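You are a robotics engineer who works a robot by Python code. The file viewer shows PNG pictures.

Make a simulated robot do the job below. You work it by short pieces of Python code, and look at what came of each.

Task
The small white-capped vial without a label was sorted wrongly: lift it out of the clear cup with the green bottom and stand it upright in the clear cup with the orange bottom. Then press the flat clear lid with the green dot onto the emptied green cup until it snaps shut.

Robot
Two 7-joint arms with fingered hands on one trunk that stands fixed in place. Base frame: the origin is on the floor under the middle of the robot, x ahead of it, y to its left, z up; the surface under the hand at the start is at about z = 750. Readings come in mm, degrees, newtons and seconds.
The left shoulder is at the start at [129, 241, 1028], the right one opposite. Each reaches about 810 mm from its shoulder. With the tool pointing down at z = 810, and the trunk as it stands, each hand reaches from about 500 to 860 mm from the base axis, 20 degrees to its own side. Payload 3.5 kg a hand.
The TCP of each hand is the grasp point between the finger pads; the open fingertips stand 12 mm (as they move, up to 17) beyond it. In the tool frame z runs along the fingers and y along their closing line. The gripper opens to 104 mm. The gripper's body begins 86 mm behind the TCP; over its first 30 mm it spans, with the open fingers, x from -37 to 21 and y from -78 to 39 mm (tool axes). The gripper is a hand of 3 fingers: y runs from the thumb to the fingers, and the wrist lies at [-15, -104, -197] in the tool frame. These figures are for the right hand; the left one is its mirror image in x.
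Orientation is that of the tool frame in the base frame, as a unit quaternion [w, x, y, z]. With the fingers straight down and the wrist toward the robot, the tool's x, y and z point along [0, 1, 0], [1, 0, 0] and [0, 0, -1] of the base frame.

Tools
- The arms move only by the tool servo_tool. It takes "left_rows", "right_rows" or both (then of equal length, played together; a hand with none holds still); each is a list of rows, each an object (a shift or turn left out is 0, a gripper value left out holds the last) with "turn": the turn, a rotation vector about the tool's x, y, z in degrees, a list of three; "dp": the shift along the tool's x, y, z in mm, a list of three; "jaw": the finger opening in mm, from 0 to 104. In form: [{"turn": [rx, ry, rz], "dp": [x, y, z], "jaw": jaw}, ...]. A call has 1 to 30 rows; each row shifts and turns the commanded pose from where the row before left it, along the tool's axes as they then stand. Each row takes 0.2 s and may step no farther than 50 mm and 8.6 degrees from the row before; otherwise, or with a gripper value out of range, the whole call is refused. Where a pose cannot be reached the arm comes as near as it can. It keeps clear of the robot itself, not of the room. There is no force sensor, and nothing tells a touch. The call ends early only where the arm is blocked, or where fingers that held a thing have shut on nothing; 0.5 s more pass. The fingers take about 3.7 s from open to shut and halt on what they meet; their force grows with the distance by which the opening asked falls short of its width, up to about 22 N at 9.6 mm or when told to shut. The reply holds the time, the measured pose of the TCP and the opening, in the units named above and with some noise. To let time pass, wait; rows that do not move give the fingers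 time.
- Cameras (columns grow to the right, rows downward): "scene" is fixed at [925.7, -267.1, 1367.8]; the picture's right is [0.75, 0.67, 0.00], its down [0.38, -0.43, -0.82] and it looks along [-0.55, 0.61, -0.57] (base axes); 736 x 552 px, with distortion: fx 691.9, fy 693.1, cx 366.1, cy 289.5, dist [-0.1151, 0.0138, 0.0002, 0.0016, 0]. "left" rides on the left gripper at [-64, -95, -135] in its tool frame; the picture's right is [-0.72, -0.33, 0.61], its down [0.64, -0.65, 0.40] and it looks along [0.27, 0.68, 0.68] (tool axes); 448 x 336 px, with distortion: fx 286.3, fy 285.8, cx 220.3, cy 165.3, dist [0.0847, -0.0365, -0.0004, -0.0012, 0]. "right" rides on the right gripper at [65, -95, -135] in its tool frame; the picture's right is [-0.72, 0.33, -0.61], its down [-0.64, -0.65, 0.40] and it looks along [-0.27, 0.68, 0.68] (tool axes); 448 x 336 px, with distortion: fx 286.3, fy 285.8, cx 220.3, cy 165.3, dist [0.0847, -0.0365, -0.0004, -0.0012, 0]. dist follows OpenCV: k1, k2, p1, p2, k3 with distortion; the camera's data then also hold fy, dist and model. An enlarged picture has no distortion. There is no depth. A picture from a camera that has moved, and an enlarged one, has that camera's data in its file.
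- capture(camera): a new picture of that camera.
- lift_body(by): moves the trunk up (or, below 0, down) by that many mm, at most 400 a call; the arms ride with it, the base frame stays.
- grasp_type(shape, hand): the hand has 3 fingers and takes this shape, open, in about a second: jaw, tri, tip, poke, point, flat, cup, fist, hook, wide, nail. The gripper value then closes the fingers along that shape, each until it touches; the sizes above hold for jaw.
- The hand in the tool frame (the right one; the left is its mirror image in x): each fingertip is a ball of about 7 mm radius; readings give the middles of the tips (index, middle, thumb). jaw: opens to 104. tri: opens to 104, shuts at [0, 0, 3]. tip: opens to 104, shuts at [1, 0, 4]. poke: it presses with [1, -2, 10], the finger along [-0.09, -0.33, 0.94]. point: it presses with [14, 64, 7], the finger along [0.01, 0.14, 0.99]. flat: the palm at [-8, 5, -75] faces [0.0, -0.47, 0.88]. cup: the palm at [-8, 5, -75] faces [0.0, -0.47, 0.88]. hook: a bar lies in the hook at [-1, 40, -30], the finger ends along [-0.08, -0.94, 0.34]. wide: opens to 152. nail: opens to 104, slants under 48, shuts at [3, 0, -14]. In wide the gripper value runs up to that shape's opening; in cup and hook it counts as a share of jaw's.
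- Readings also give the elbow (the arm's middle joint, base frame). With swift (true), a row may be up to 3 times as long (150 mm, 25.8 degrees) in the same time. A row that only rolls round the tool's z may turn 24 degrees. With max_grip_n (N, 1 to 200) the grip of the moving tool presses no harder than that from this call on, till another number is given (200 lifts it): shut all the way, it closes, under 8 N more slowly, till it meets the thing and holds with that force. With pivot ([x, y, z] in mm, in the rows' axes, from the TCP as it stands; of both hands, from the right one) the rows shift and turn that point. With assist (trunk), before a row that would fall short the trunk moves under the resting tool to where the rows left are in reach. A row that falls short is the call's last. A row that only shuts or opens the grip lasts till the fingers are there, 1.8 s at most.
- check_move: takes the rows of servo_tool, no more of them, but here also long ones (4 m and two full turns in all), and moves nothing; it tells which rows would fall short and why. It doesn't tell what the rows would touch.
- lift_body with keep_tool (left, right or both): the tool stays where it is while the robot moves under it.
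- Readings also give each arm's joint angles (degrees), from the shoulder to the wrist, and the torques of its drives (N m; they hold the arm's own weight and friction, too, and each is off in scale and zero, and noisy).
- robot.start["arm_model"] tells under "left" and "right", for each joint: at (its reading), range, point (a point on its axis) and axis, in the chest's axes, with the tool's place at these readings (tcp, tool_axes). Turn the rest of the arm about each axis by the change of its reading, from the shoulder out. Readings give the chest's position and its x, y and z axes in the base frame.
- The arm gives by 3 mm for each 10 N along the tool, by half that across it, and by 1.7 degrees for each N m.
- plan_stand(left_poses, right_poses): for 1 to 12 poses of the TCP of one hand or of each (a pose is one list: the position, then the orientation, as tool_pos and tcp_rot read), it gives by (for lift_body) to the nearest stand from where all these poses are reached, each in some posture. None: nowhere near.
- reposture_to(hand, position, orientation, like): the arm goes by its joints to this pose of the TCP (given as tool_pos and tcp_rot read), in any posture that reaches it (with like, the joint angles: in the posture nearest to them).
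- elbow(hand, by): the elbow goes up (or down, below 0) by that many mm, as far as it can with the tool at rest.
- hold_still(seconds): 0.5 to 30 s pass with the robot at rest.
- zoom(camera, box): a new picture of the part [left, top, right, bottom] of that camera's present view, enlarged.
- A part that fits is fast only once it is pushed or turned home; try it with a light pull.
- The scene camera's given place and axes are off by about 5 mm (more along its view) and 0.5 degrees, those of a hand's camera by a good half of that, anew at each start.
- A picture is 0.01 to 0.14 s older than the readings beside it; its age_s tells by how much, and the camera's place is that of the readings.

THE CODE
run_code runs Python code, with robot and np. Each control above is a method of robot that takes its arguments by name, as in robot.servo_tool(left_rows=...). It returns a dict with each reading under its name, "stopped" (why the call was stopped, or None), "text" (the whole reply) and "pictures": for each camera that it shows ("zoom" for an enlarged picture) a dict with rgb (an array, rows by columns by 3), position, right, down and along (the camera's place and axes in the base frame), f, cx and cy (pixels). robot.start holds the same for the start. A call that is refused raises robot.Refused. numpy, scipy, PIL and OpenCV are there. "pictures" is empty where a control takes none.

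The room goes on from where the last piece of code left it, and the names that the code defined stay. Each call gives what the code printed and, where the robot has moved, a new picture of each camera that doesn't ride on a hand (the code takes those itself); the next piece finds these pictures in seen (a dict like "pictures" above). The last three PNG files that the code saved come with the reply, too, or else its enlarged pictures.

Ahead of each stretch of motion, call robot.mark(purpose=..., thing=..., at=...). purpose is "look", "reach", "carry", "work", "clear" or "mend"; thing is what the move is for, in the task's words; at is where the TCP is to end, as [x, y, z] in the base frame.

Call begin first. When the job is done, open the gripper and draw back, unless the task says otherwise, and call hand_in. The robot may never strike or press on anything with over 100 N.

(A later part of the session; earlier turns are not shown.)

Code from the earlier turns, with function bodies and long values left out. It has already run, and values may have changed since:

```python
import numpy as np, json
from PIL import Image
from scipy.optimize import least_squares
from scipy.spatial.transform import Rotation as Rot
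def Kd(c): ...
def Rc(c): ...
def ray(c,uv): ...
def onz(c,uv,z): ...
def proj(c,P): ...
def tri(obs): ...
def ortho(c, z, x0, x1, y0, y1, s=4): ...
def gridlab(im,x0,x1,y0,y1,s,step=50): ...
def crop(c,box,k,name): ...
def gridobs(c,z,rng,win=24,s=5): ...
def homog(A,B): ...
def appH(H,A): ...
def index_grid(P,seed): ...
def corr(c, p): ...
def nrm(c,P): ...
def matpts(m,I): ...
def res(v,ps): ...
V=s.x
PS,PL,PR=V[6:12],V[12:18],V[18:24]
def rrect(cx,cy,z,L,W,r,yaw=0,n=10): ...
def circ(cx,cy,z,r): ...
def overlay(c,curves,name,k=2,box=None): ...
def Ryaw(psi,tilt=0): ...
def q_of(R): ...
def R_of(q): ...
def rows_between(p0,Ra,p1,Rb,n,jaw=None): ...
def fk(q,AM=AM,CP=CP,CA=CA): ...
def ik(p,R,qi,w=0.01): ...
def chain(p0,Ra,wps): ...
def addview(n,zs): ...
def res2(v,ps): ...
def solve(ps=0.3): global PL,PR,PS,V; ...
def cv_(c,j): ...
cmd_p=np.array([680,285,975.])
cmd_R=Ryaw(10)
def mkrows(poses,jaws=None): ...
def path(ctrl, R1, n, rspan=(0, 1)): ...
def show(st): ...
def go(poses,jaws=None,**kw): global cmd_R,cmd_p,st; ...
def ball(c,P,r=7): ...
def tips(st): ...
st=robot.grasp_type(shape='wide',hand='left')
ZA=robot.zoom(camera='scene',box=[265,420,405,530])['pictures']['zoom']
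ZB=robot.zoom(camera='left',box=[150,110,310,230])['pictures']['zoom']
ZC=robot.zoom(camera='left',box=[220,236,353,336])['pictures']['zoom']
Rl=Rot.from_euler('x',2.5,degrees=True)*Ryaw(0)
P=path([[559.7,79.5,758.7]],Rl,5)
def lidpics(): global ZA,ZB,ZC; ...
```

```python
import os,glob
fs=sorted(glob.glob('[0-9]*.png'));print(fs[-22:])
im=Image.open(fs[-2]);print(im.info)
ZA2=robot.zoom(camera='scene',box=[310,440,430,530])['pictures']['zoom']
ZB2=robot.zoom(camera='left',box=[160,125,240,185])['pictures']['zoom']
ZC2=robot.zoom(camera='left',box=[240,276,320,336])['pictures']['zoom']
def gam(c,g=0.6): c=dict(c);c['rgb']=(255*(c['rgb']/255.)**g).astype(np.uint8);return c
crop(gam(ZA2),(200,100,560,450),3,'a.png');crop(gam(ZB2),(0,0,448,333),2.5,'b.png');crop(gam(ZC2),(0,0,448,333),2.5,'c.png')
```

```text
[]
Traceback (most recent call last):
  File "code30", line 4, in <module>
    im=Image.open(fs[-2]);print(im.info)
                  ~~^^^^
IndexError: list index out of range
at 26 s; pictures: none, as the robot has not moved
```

```python
ZA2=robot.zoom(camera='scene',box=[310,440,430,530])['pictures']['zoom']
ZB2=robot.zoom(camera='left',box=[160,125,240,185])['pictures']['zoom']
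ZC2=robot.zoom(camera='left',box=[240,276,320,336])['pictures']['zoom']
zs=[robot.zoom(camera='left',box=b)['pictures']['zoom'] for b in ([200,50,340,155],[300,130,448,240],[330,240,448,330],[60,260,160,335],[320,0,448,96])]
addview('l',zs);solve(0.2)
def gam(c,g=0.6): c=dict(c);c['rgb']=(255*(c['rgb']/255.)**g).astype(np.uint8);return c
crop(gam(ZA2),(200,100,560,450),3,'a.png');crop(gam(ZB2),(0,0,448,333),2.5,'b.png');crop(gam(ZC2),(0,0,448,333),2.5,'c.png')
print(ZA2['f'],ZB2['f'],ZC2['f'],ZA['f'],ZB['f'],ZC['f'])
```

```text
view l 126 126 [-2.01 -0.96] [0.27 0.45] [array([463.6,   9.3, 910.2]), array([463.6,   9.3, 910.2]), array([463.6,   9.3, 910.2]), array([463.6,   9.3, 910.2]), array([463.6,   9.3, 910.2])]
210.98836317239852 [ -1.32   1.16  -0.18 750.5    0.04   0.01] [0.57 0.5  0.06 1.37 0.08 0.08]
[[-4.3  -1.86 -8.46  0.09 -0.03  0.21]
 [ 0.18  0.52  0.5  -0.03 -0.07  0.06]
 [-0.38  1.44  0.32 -0.04 -0.03 -0.38]
 [-0.08 -0.03 -0.04  0.   -0.    0.01]
 [ 0.3   0.61  0.26 -0.04 -0.01 -0.02]
 [-0.02  0.08  0.01 -0.01 -0.   -0.06]
 [ 0.01  0.15 -1.14 -0.01 -0.01  0.02]
 [ 0.22 -0.14  0.23  0.02  0.   -0.06]
 [ 0.   -0.03  0.35  0.08 -0.07  0.01]
 [ 0.33 -0.38 -0.04  0.01  0.03  0.05]
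 [-0.84 -0.18  0.35 -0.07  0.04  0.02]]
4111.8 1586.8 1630.6 3356.8 795.5 977.9
at 26 s; pictures: a.png, b.png, c.png
```

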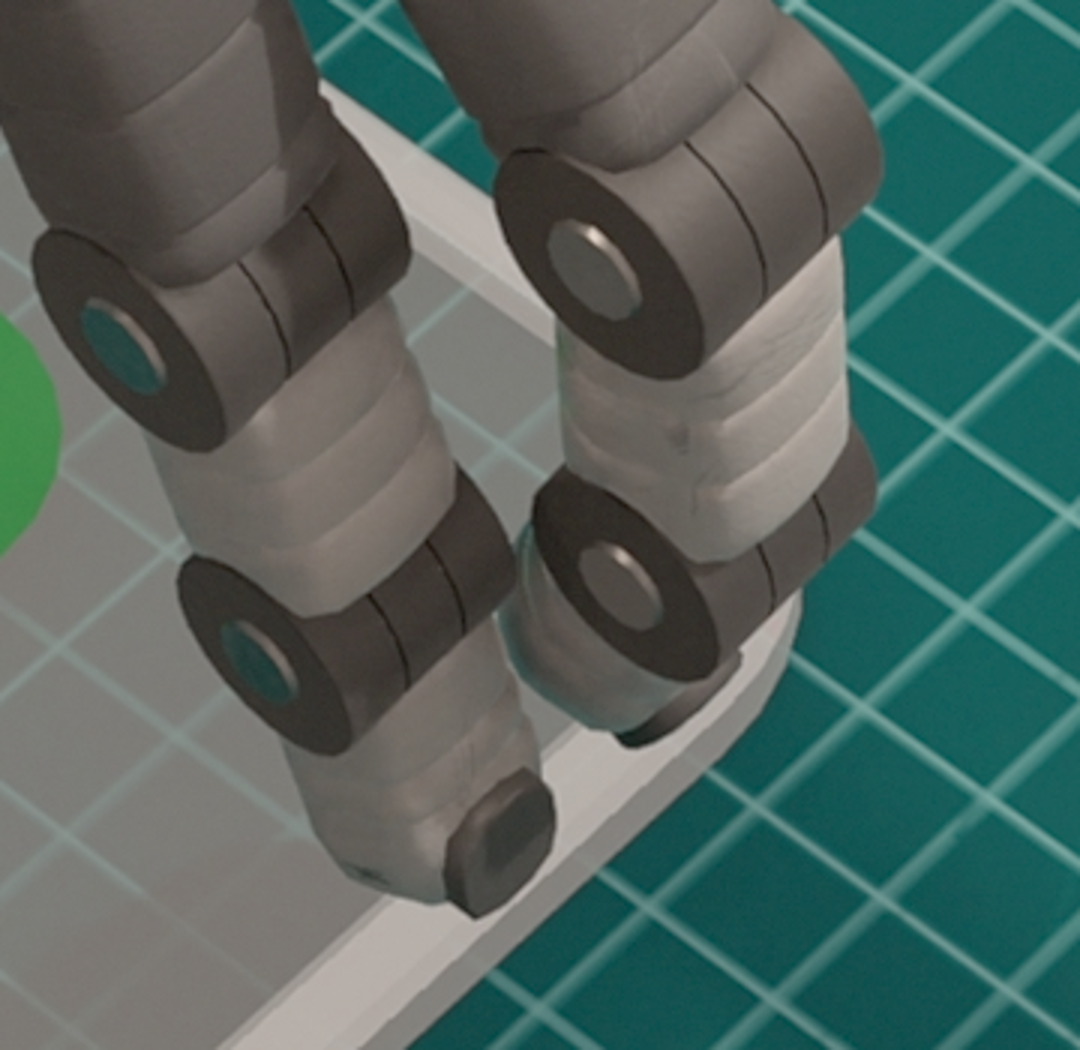

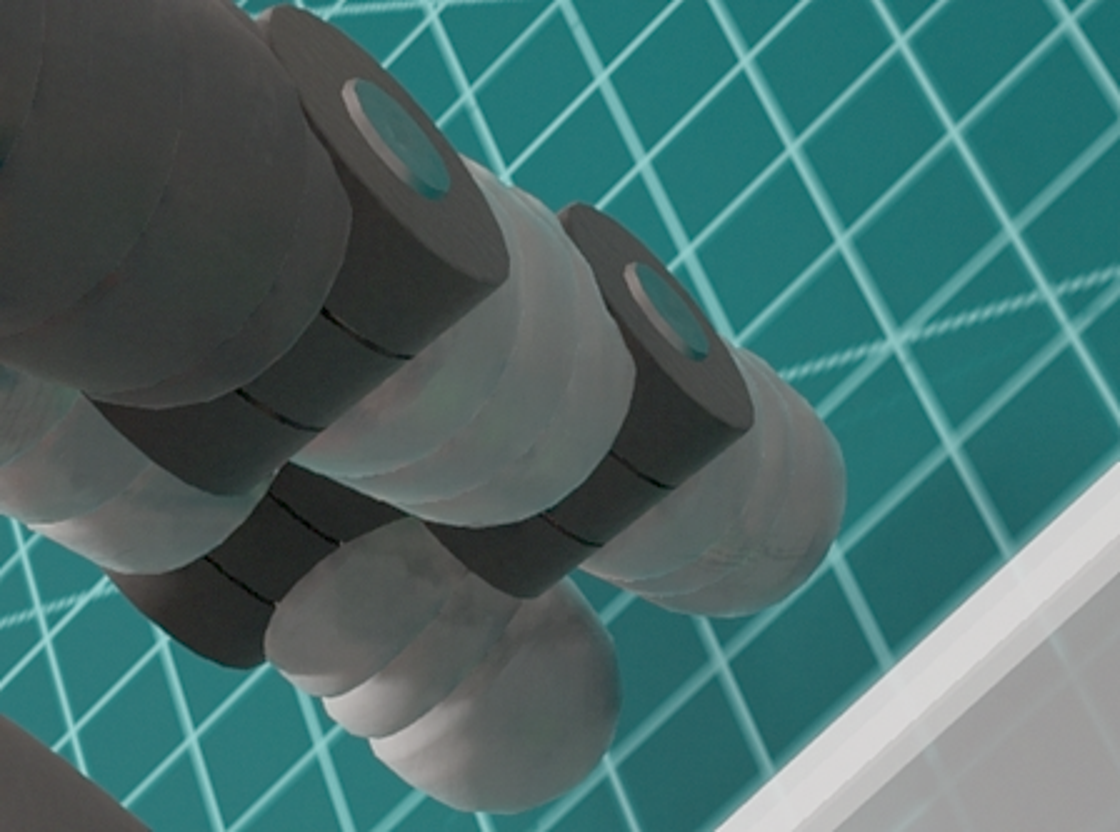

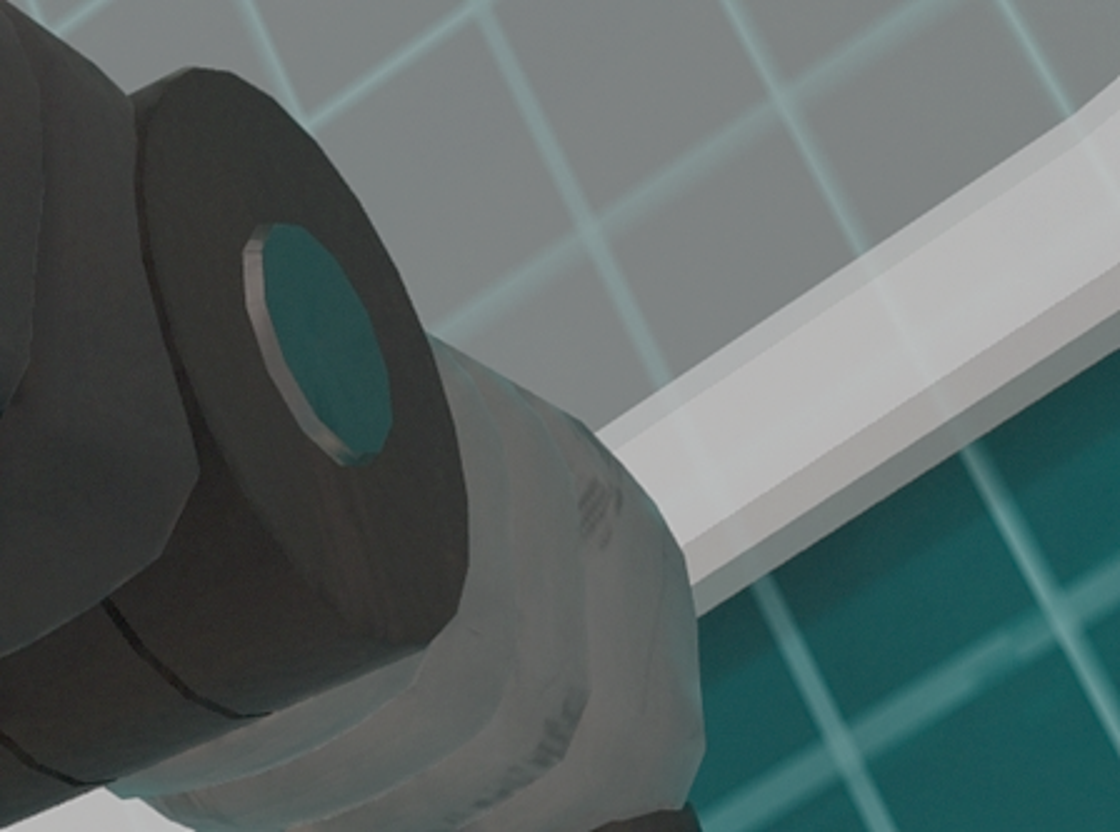

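```python
cA,cB=cv_(ZA2,0),cv_(ZB2,7)
sa=lambda u,v:(200+(u+.5)/3-.5,100+(v+.5)/3-.5); sb=lambda u,v:((u+.5)/2.5-.5,(v+.5)/2.5-.5)
for n,a_,b_ in (('dip',(254,662),(673,310)),('pip',(121,346),(403,138)),('index',(425,787),(715,486)),('middle',(620,616),(492,683))):
    print(n,tri([(cA,sa(*a_)),(cB,sb(*b_))]))
print(tips(st),V[3])
s2=lambda u,v:((u+.5)/2-.5,(v+.5)/2-.5)
print('thumb pin',tri([(cv_(ZA,0),s2(302,160)),(cv_(ZC2,7),sb(328,345))]))
print('cam',ZB2['position'],cB['position'])
# shadows / lid wall
cZ=cv_(ZA,0)
print('dot',onz(cZ,s2(719,599),V[3]+4.2))
for z in (3.5,4,4.5,5,5.5,6):
    print(z,[onz(cZ,s2(*uv),V[3]+z)[1].round(2) for uv in ((500,858),(500,872))],onz(cZ,s2(500,896),V[3])[1])
T=tips(st)
overlay(gam(cA),[ball(cA,t) for t in T],'a.png',3,(200,100,560,450))
overlay(gam(cZ),[ball(cZ,t) for t in T]+[ball(cZ,T[2],8)],'b.png',5,(100,0,300,200))
overlay(gam(cB),[ball(cB,t) for t in T],'c.png',2.5)
```

```text
dip (array([609.  ,  66.09, 789.1 ]), [0.09279203263509883, 0.09279203263507965])
pip (array([601.46,  63.19, 813.21]), [0.15367373349757288, 0.153673733497549])
index (array([614.3 ,  75.26, 773.82]), [0.0482478614134165, 0.04824786141351871])
middle (array([614.8 ,  92.29, 774.17]), [0.21120957077144376, 0.21120957077134148])
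[[614.53  74.3  775.65]
 [615.58  90.6  775.85]
 [502.9   79.59 778.03]] 750.5028338773972
thumb pin (array([504.42,  70.47, 796.19]), [0.08980455231683956, 0.08980455231686844])
cam [463.6   9.3 910.2] [464.17  10.24 909.93]
dot [559.39  81.33 754.7 ]
3.5 [np.float64(39.75), np.float64(38.45)] 37.98872700369253
4 [np.float64(39.5), np.float64(38.2)] 37.98872700369253
4.5 [np.float64(39.25), np.float64(37.95)] 37.98872700369253
5 [np.float64(38.99), np.float64(37.7)] 37.98872700369253
5.5 [np.float64(38.74), np.float64(37.44)] 37.98872700369253
6 [np.float64(38.49), np.float64(37.19)] 37.98872700369253
at 26 s; pictures: a.png, b.png, c.png
```

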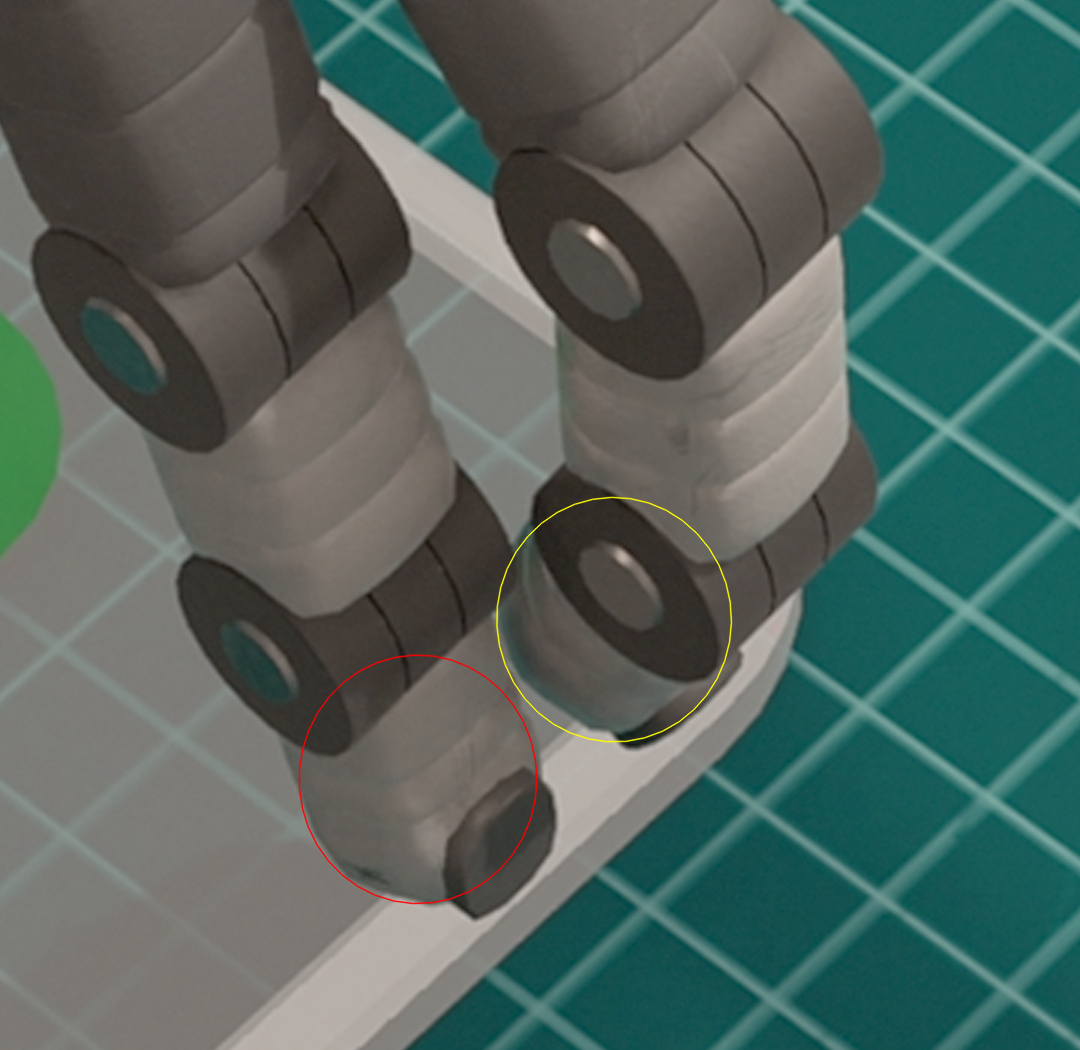

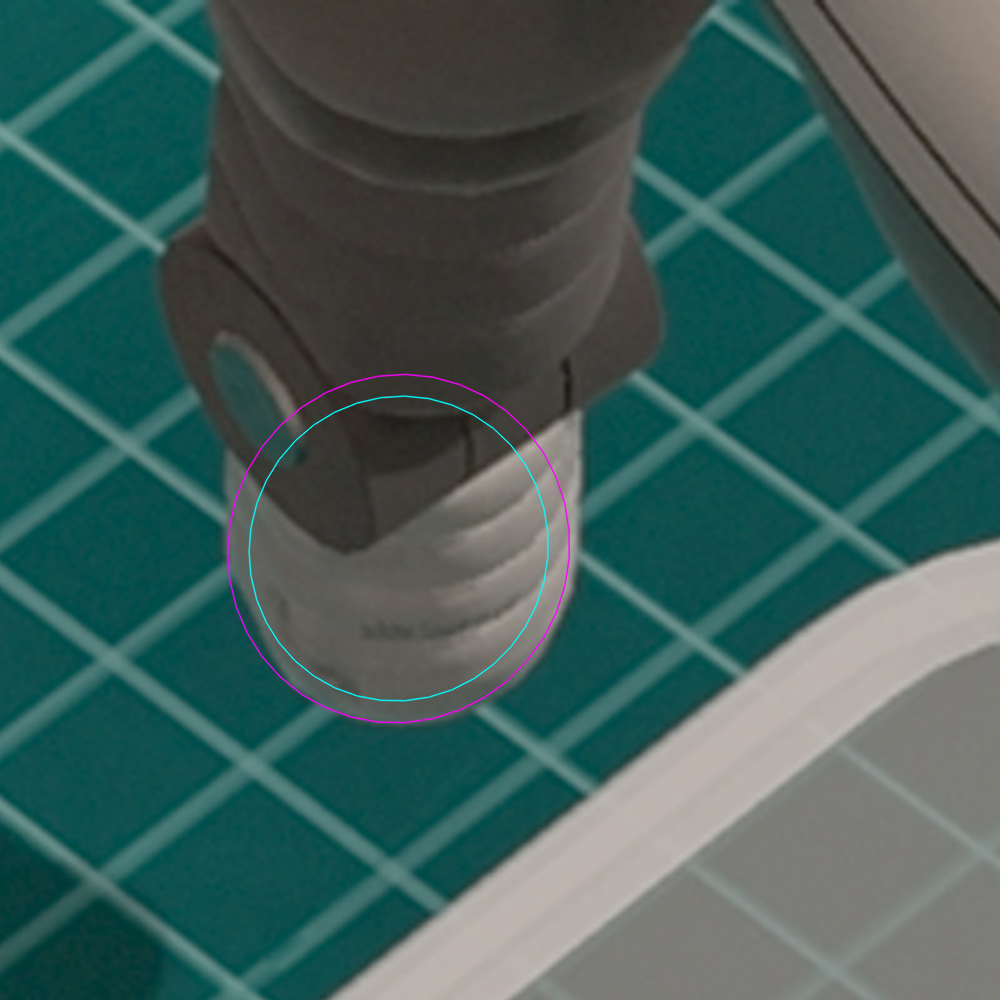

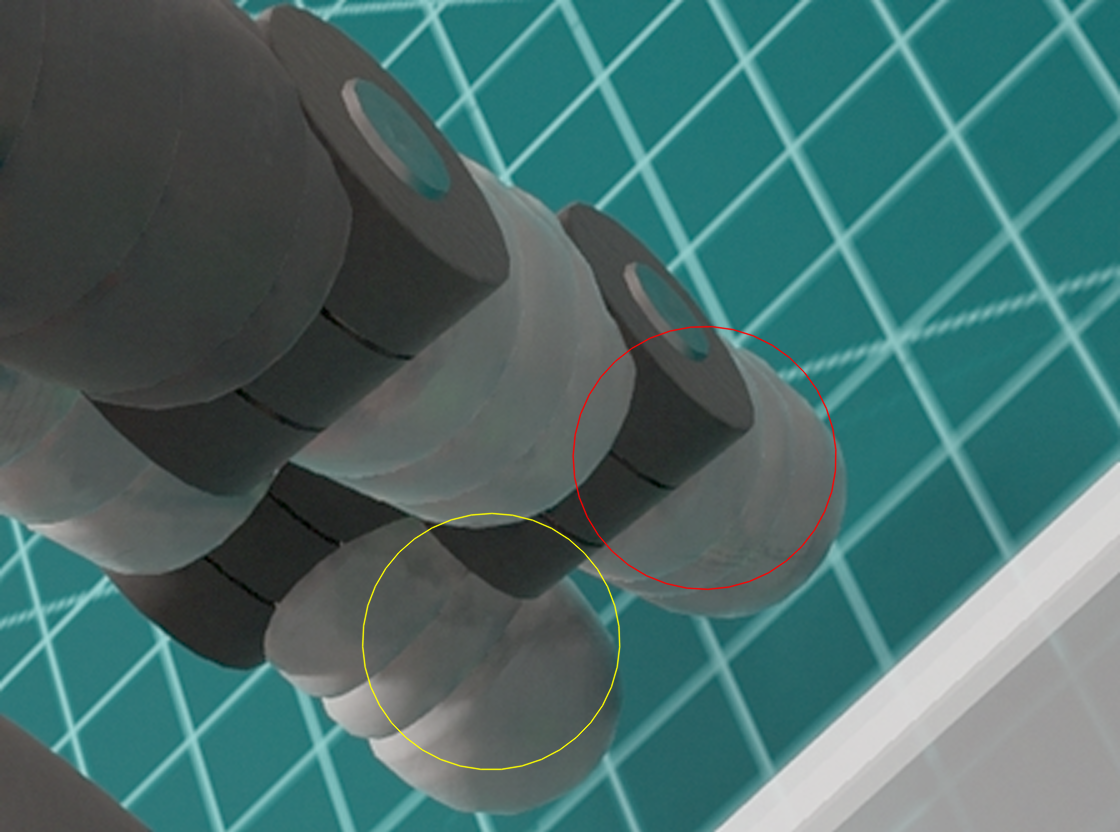

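```python
def moved_cam(c,pos,rerr):
    p0=np.array(st['left_tool_pos']);Ra=R_of(st['left_tcp_rot']);Rb=Rl*Rot.from_rotvec(np.radians(rerr))
    D=Rb*Ra.inv();c=dict(c);c['position']=np.array(pos)+D.apply(c['position']-p0)
    for k in ('right','down','along'): c[k]=D.apply(c[k])
    return c
def reg(cams,pts):
    tg=[]
    for c,L in zip(cams,pts):
        P=np.array([onz(c,sb(*uv),V[3]) for uv in L]);I=np.round((P[:,:2]-V[:2])/10)*10;M=matpts(V[:6],I);tg.append(M);print((P-M)[:,:2].ravel())
    def f(e):
        return np.concatenate([((proj(corr(c,e),M)-np.array([sb(*uv) for uv in L]))).ravel() for c,L,M in zip(cams,pts,tg)]+[e/np.array([.7,.7,.7,.1,.1,.1])])
    s=least_squares(f,np.zeros(6));print(s.x,s.cost);return [corr(c,s.x) for c in cams]
cB,cC=cv_(ZB,7),cv_(ZC,7)
print('now',tri([(cZ,s2(945,715)),(cB,sb(408,258))])[0],tri([(cZ,s2(302,160)),(cC,sb(365,540))])[0])
cs=reg([moved_cam(c,[561.3,78.6,762.4],[-.73,-.31,-.18]) for c in (cB,cC)],[[(1018,241),(610,597),(767,463),(880,172)],[(549,145),(998,243),(667,723),(502,382)]])
print('grip',tri([(cZ,s2(985,842)),(cs[0],sb(382,221))]),tri([(cZ,s2(302,265)),(cs[1],sb(376,572))]))
cs=reg([moved_cam(c,[558.9,79.5,760.6],[-.48,-.23,-.33]) for c in (cB,cC)],[[(1004,228),(600,578),(757,443)],[(536,118),(986,210),(655,693),(411,207)]])
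print('touch',tri([(cZ,s2(1008,853)),(cs[0],sb(352,186))]),tri([(cZ,s2(261,223)),(cs[1],sb(400,691))]))
```

```text
now [608.81  66.12 789.63] [504.48  70.44 796.29]
[ 1.66 -0.79  1.5  -0.12  1.29 -0.46 -0.92 -4.95]
[ 1.4  -0.51  1.92 -0.81  0.83 -0.33  1.13 -0.45]
[0.49 1.61 0.2  0.07 0.23 0.28] 183.50890423011379
grip (array([614.66,  66.31, 773.75]), [0.12947570061131958, 0.12947570061129585]) (array([503.34,  70.03, 778.23]), [0.07001684608019977, 0.07001684608024099])
[-0.07  0.22  0.1   0.08 -0.07 -0.24]
[ 0.13 -0.41  0.8  -0.88 -0.42 -0.42  0.3  -0.04]
[-0.22  0.71  0.06 -0.17 -0.07 -0.17] 32.728978808250886
touch (array([617.89,  66.24, 774.53]), [0.062447695377078075, 0.06244769537707401]) (array([496.21,  70.29, 779.91]), [0.03654586491194665, 0.03654586491189148])
at 26 s; pictures: none, as the robot has not moved
```

```python
robot.mark(purpose='mend',thing='flat clear lid with the green dot',at=[560,84,761])
Rl=Rot.from_euler('x',8.5,degrees=True)*Ryaw(0,0.3)
P=path([[560.3,84,772],[560.3,84,762.8]],Rl,7,rspan=(0,0.8))
go(P,jaws=[115]*7)
lidpics()
```

```text
t 28.2 stopped None pos [559.4, 83.8, 762.5] cmd [560.3  84.  762.8] rot err [ 0.2   0.1  -0.13]
 w 113.9 [[-6.2, 63.1, 0.5], [10.2, 63.8, 1.3], [-0.1, -65.6, -2.2]] 
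 q [82.4, 23.9, -74.5, 111.1, 31.5, -101.6, 71.0] tau [12.64, -0.94, 4.84, 2.17, -0.56, -0.03, 0.03] chest [110.2, -0.8, 1035.2]
[[622.51  77.96 760.56]
 [623.16  94.3  762.21]
 [493.82  83.15 765.2 ]]
at 28 s; pictures: scene, a.png, b.png, c.png
```

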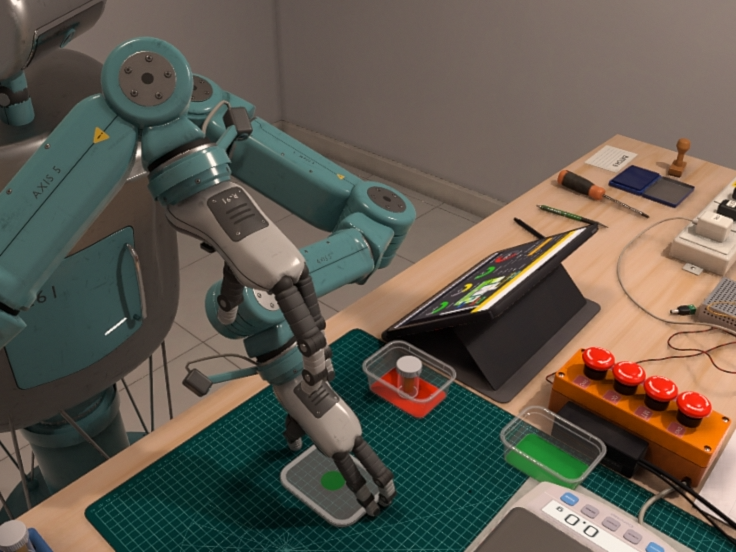

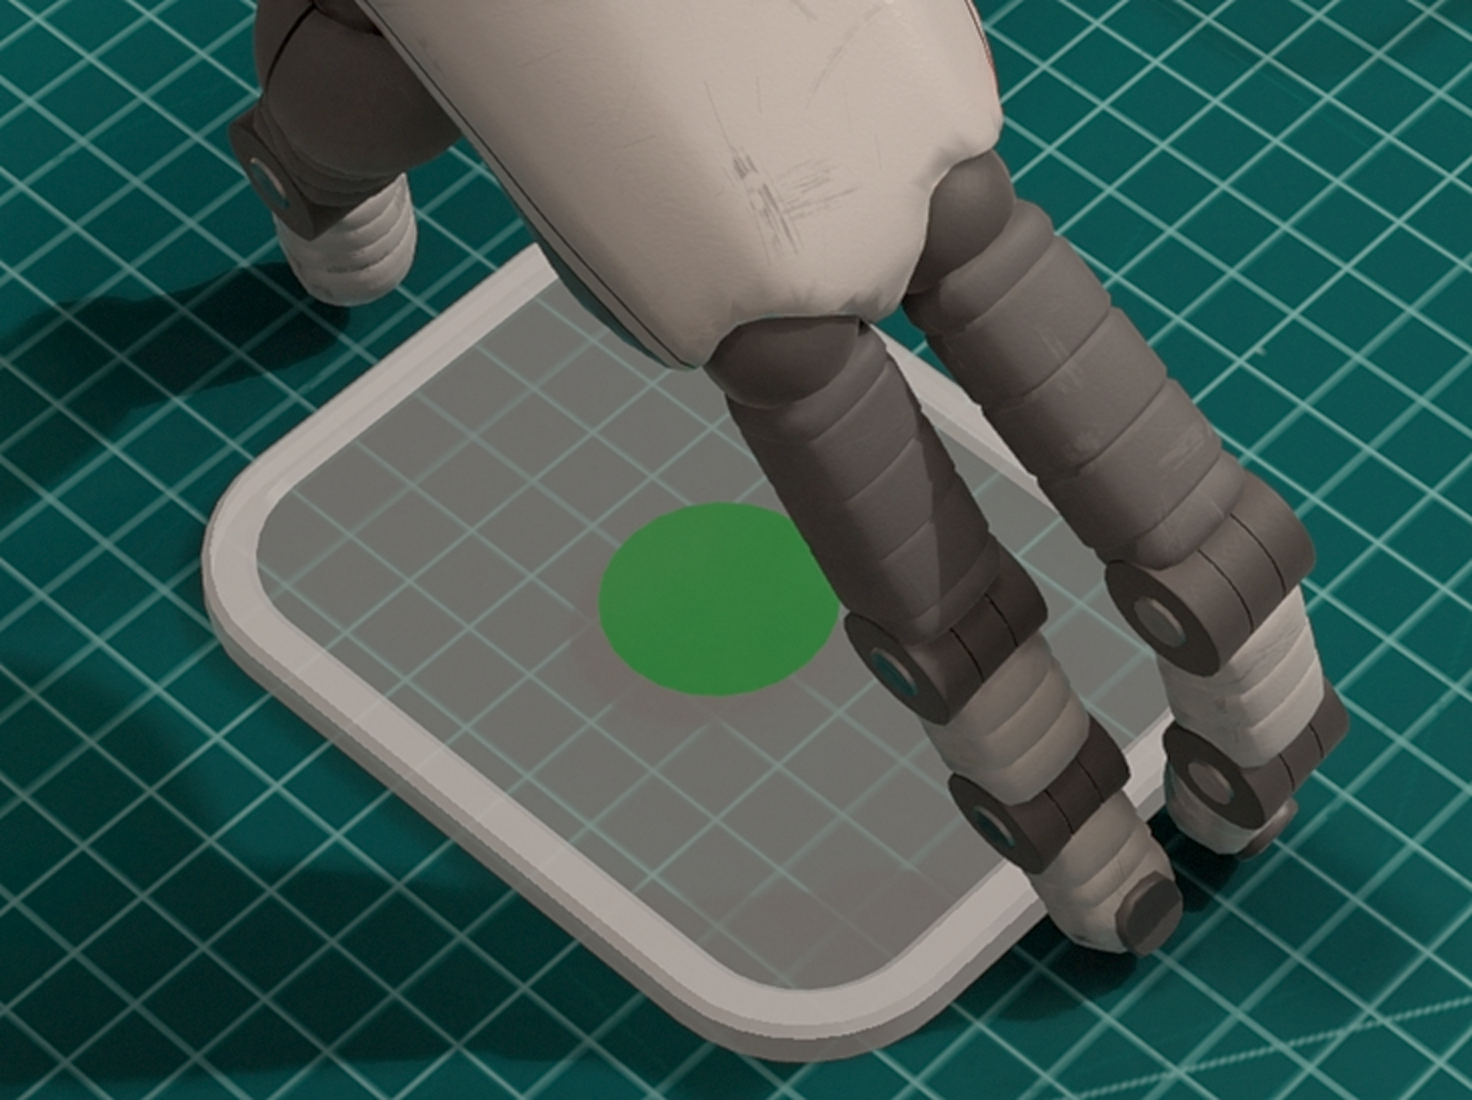

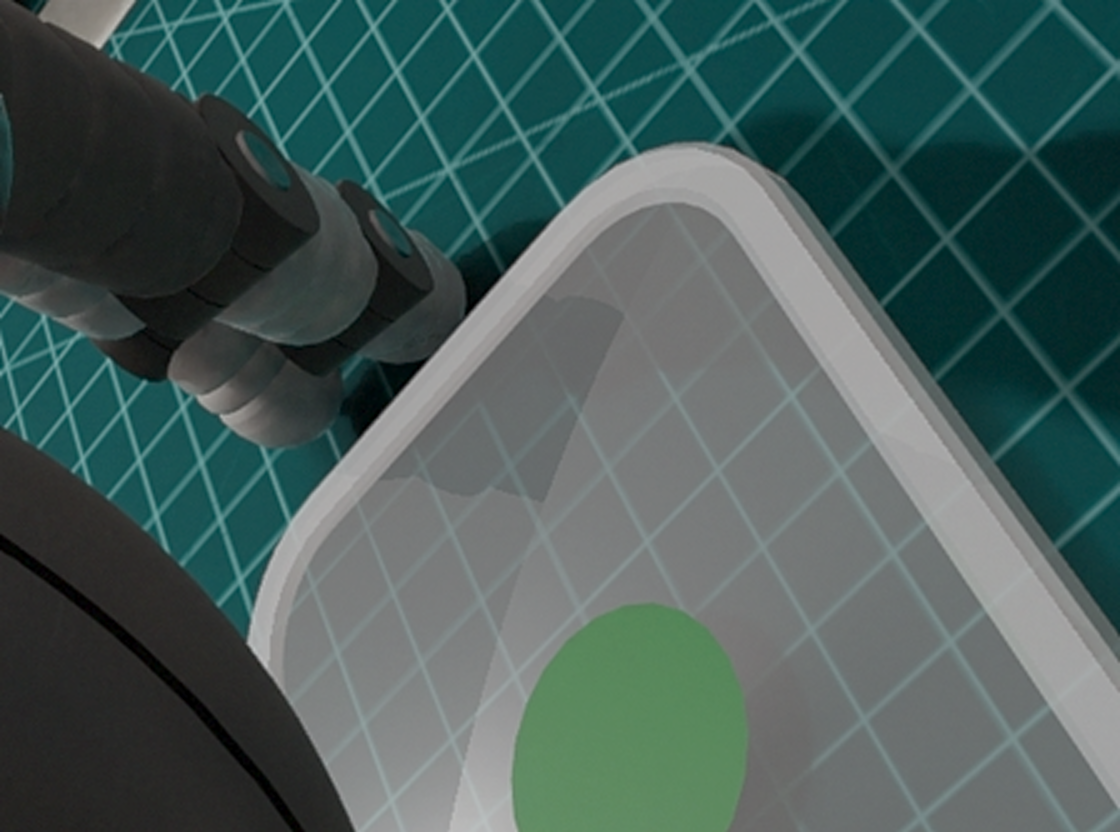

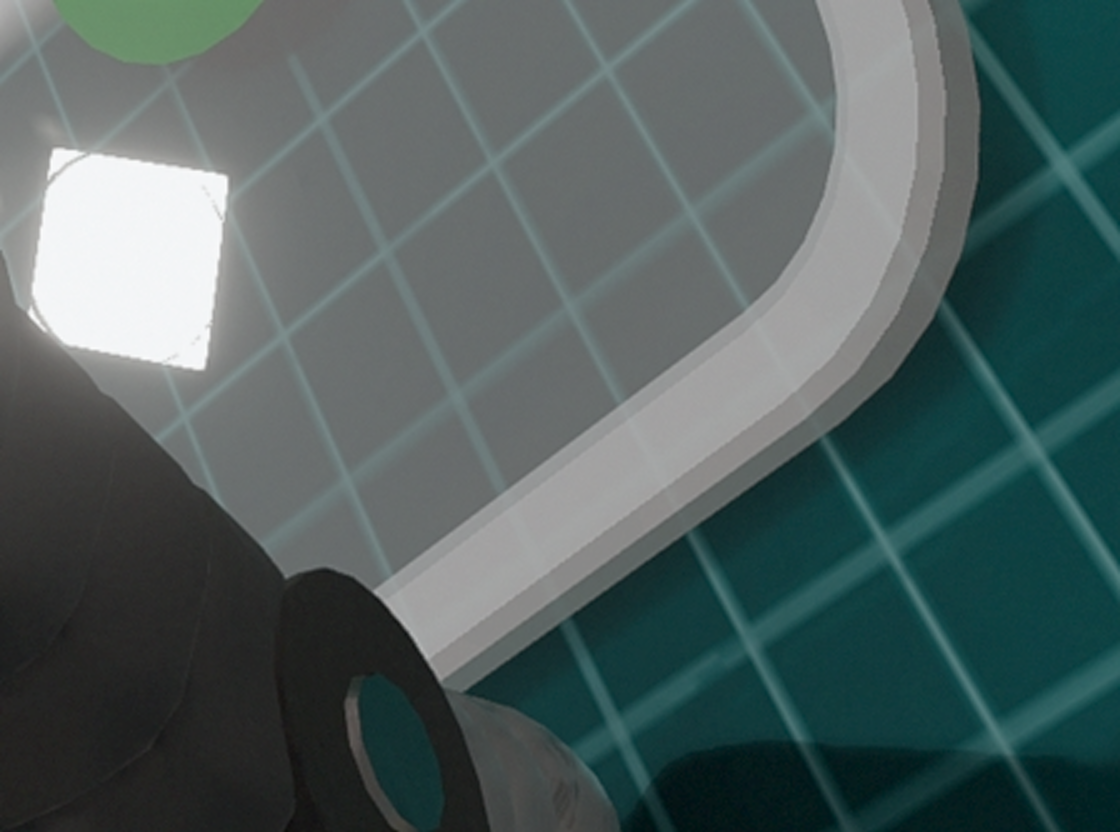

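```python
def regview(zs,n='l'):
    # pose of this hand view from the mat grid alone
    P_={'s':PS,'l':PL,'r':PR}[n];O=[];P=[]
    for c in zs:
        c=corr(c,P_);g=gridobs(c,V[3],(380,960,-130,310))
        if len(g): g=np.array(g);P.append(g);O.append(nrm(c,g))
    P=np.vstack(P);O=np.vstack(O);I=np.round((P[:,:2]-V[:2])/10)*10;M=matpts(V[:6],I)
    e=(P-M)[:,:2];m=np.linalg.norm(e-np.median(e,0),axis=1)<1.5
    s=least_squares(lambda e:np.r_[((O[m]-nrm(corr(zs[0],P_+e),M[m]))/0.0005).ravel(),e/np.array([.7,.7,.7,.1,.1,.1])],np.zeros(6))
    print('reg',m.sum(),len(m),s.x,round(s.cost,1));return P_+s.x
matboxes=([200,50,340,155],[300,130,448,240],[330,240,448,330],[60,260,160,335],[320,0,448,96])
E=regview([robot.zoom(camera='left',box=b)['pictures']['zoom'] for b in matboxes])
cB,cC=corr(ZB,E),corr(ZC,E)
print('index pin',tri([(cZ,s2(995,828)),(cB,sb(394,232))]),'thumb pin',tri([(cZ,s2(267,181)),(cC,sb(400,752))]))
print('index ball',tri([(cZ,s2(1108,887)),(cB,sb(401,297))]),'middle',tri([(cZ,s2(1229,789)),(cB,sb(279,384))]))
Image.fromarray(seen['scene']['rgb'][400:,250:450]).save('a.png')
```

```text
reg 80 80 [-0.83  1.36 -0.73 -0.01  0.01  0.02] 19.7
index pin (array([612.73,  69.72, 770.68]), [0.22325697864832064, 0.22325697864835675]) thumb pin (array([494.48,  73.06, 783.36]), [0.15034451758360506, 0.15034451758367082])
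index ball (array([620.53,  79.77, 758.03]), [0.04084914433448856, 0.040849144334464745]) middle (array([623.24,  97.07, 760.9 ]), [0.24583915972965997, 0.24583915972965903])
at 28 s; pictures: a.png
```

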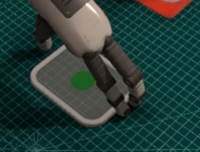

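```python
Rl=Rot.from_euler('x',8.5,degrees=True)*Ryaw(0,-0.8)
P=path([[561.8,84,761.3]],Rl,2)
go(P+[P[-1]]*2,jaws=[115,115,100,100],max_grip_n=3)
go(path([[561.8,84,757.0]],Rl,3))
lidpics()
E=regview([robot.zoom(camera='left',box=b)['pictures']['zoom'] for b in matboxes])
lidpics()
```

```text
t 29.8 stopped None pos [561.7, 83.9, 762.5] cmd [561.8  84.  761.3] rot err [0.06 0.02 0.11]
 w 101.5 [[-6.0, 58.3, 2.7], [11.2, 59.5, 3.5], [-0.3, -59.7, 1.3]] 
 q [82.3, 24.2, -74.9, 111.5, 30.3, -100.9, 71.0] tau [11.78, -0.52, 4.05, 2.05, -0.2, 0.0, 0.06] chest [110.0, -0.8, 1035.3]
t 30.6 stopped None pos [563.3, 83.3, 761.1] cmd [561.8  84.  757. ] rot err [-0.34  0.09 -0.  ]
 w 103.5 [[-6.0, 58.3, 2.7], [12.2, 58.7, 4.4], [0.7, -61.5, 1.1]] 
 q [82.1, 24.2, -75.1, 111.4, 29.7, -100.6, 71.2] tau [8.66, -0.42, 2.33, 0.85, 0.31, 0.2, 0.11] chest [109.5, -0.8, 1035.4]
[[621.64  77.6  758.68]
 [622.07  95.85 759.72]
 [501.83  84.33 758.91]]
reg 97 97 [ 0.61  0.03 -0.66  0.02 -0.1  -0.13] 21.4
[[621.64  77.6  758.68]
 [622.07  95.85 759.72]
 [501.83  84.33 758.91]]
at 31 s; pictures: scene, a.png, b.png, c.png
```

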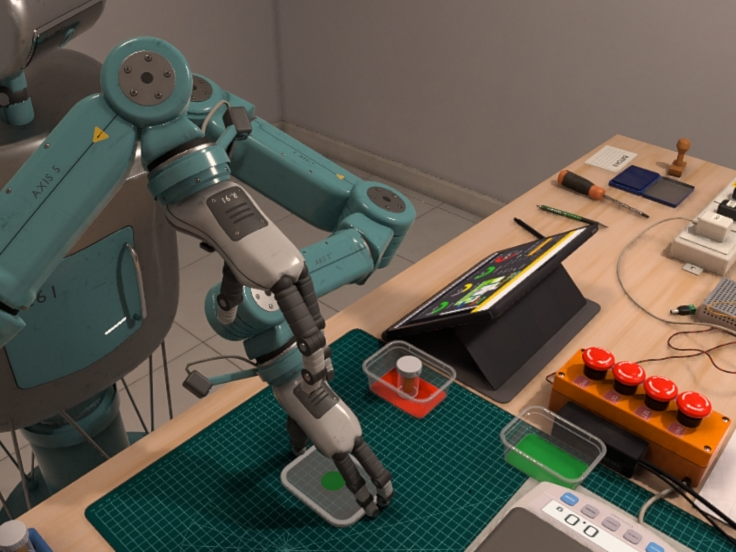

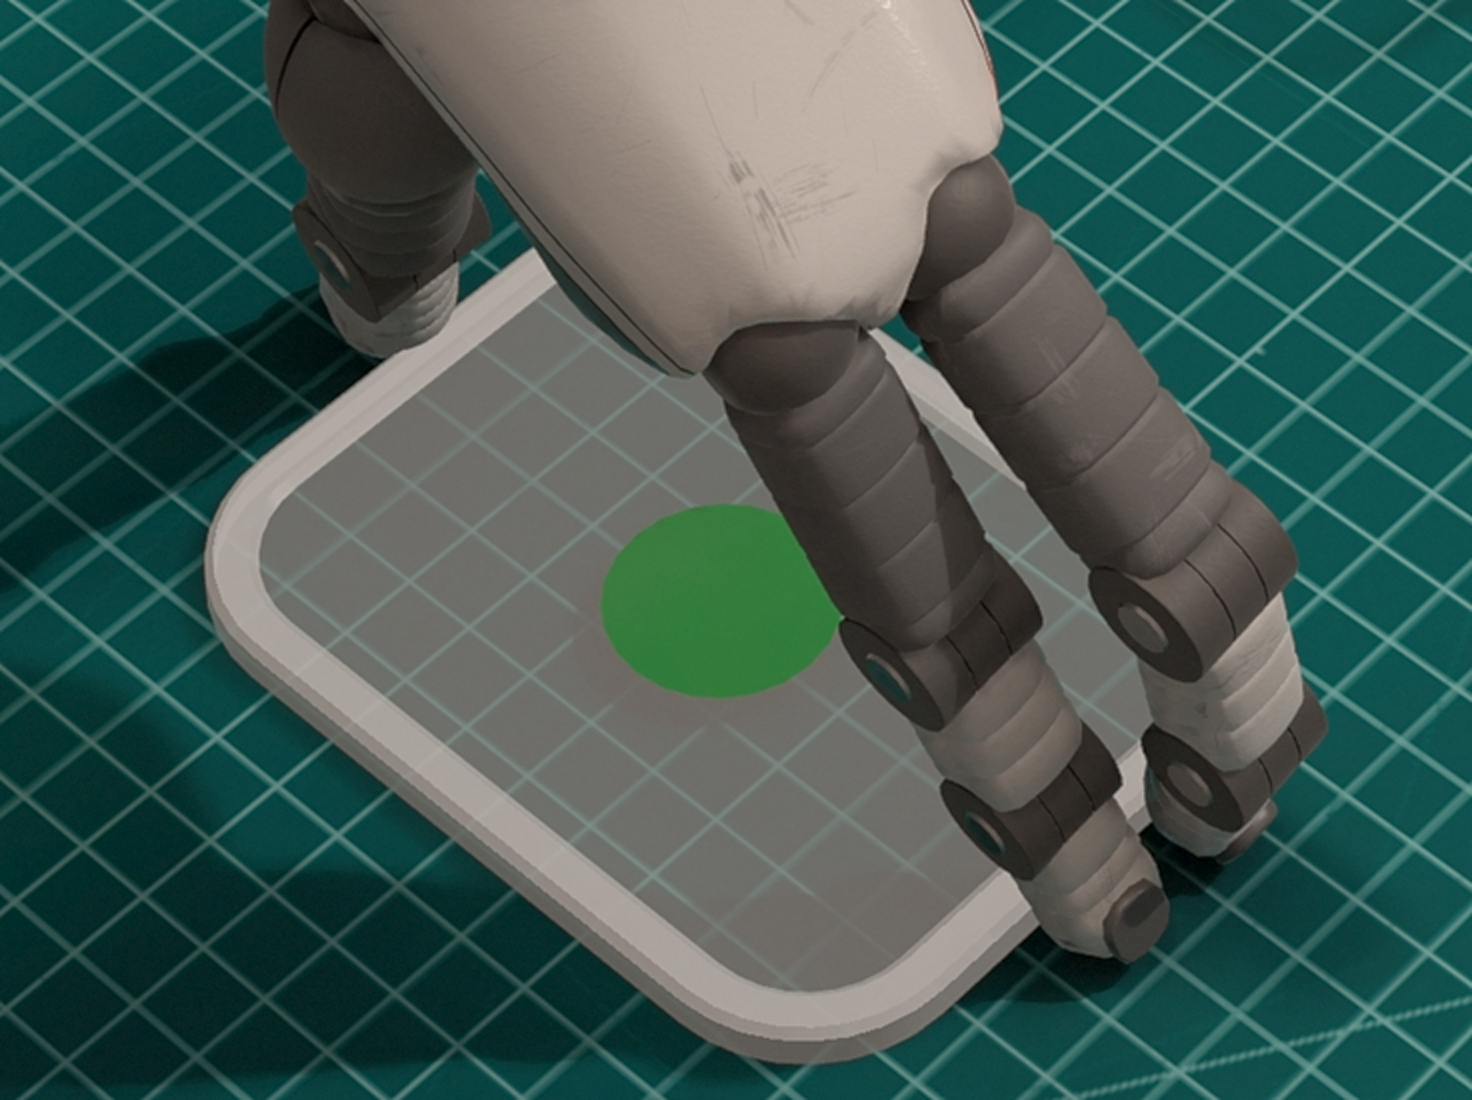

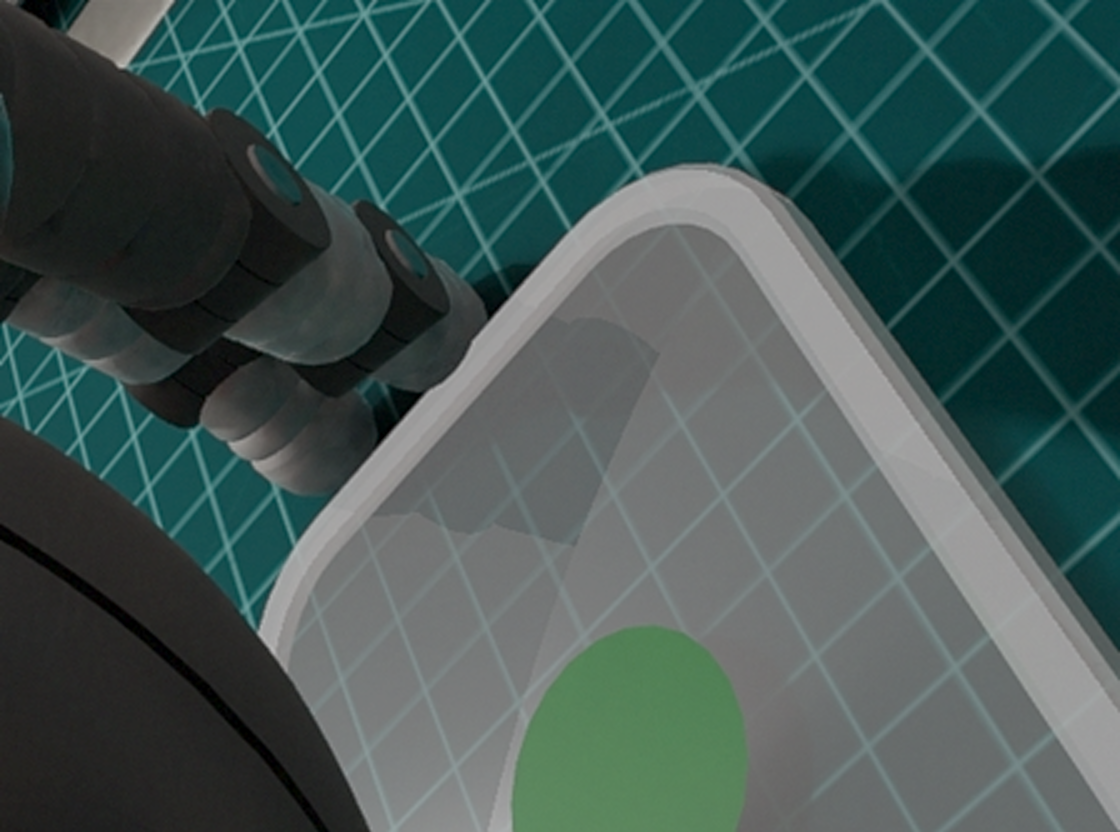

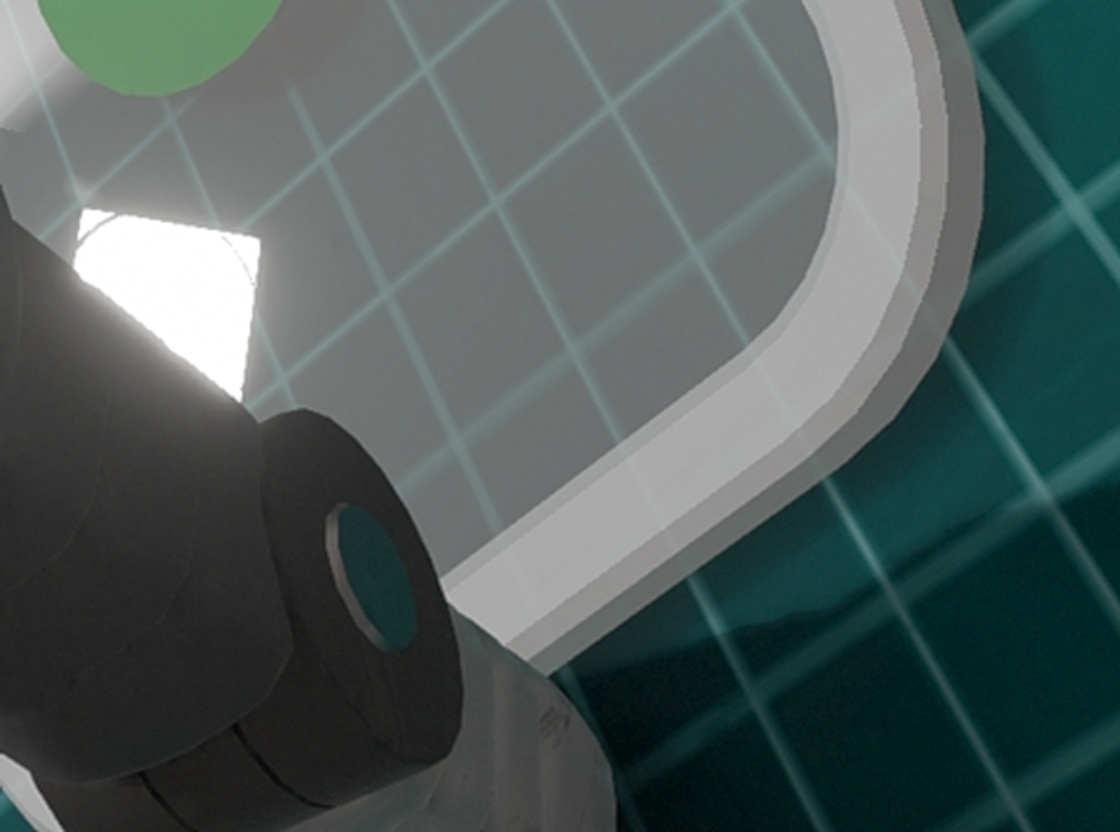

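```python
robot.mark(purpose='carry',thing='flat clear lid with the green dot',at=[728,270,800])
go([(np.array([562,84,z]),Rl) for z in (759,761.5,764,768,773,777)])
lidpics()
```

```text
t 32.3 stopped stopped in row 6 (left hand): the held thing left the tool; the commanded pose is now the measured one pos [562.7, 83.8, 777.4] cmd [562.  84. 777.] rot err [0.05 0.02 0.27]
 w 94.8 [[-6.6, 51.9, 5.0], [11.0, 56.7, 4.1], [-0.4, -56.9, 1.7]] 
 q [84.3, 24.1, -74.5, 112.0, 32.5, -102.1, 71.1] tau [12.96, -0.82, 5.18, 2.09, -0.58, 0.04, 0.03] chest [110.1, -0.8, 1035.3]
time: 32.3
left_tool_pos: [562.7, 83.8, 777.4]
left_tcp_rot: [-0.048, 0.707, 0.703, 0.057]
left_width: 94.8
left_shape: wide
left_fingertips: [[-6.6, 51.9, 5.0], [11.0, 56.7, 4.1], [-0.4, -56.9, 1.7]]
left_joint angles: [84.3, 24.1, -74.5, 112.0, 32.5, -102.1, 71.1]
left_joint torques: [12.96, -0.82, 5.18, 2.09, -0.58, 0.04, 0.03]
left_elbow: [396.3, 338.2, 919.0]
right_tool_pos: [566.6, 8.0, 1004.4]
right_tcp_rot: [0.0, 0.707, 0.707, 0.0]
right_width: 103.9
right_shape: jaw
right_fingertips: [[6.3, 58.1, 2.9], [-10.7, 58.6, 3.7], [-0.1, -58.4, 2.6]]
right_joint angles: [109.1, 4.7, -57.4, 92.6, 51.6, -115.1, 68.4]
right_joint torques: [11.87, 0.11, 6.04, 0.77, -0.81, 0.37, 0.42]
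right_elbow: [431.8, -239.1, 1051.5]
left joints allow a turn about the tool's z of: [180.0, -50.0]
trunk travel left (down, up): [-128.0, 626.0]
chest position: [110.1, -0.8, 1035.3]
chest axes: [[0.9524, 0.0, -0.3048], [0.0, 1.0, 0.0], [0.3048, 0.0, 0.9524]]
stopped in row 6 (left hand): the held thing left the tool; the commanded pose is now the measured one
[[614.63  77.67 772.11]
 [619.5   94.91 775.67]
 [505.83  84.03 774.96]]
at 32 s; pictures: scene, a.png, b.png, c.png
```

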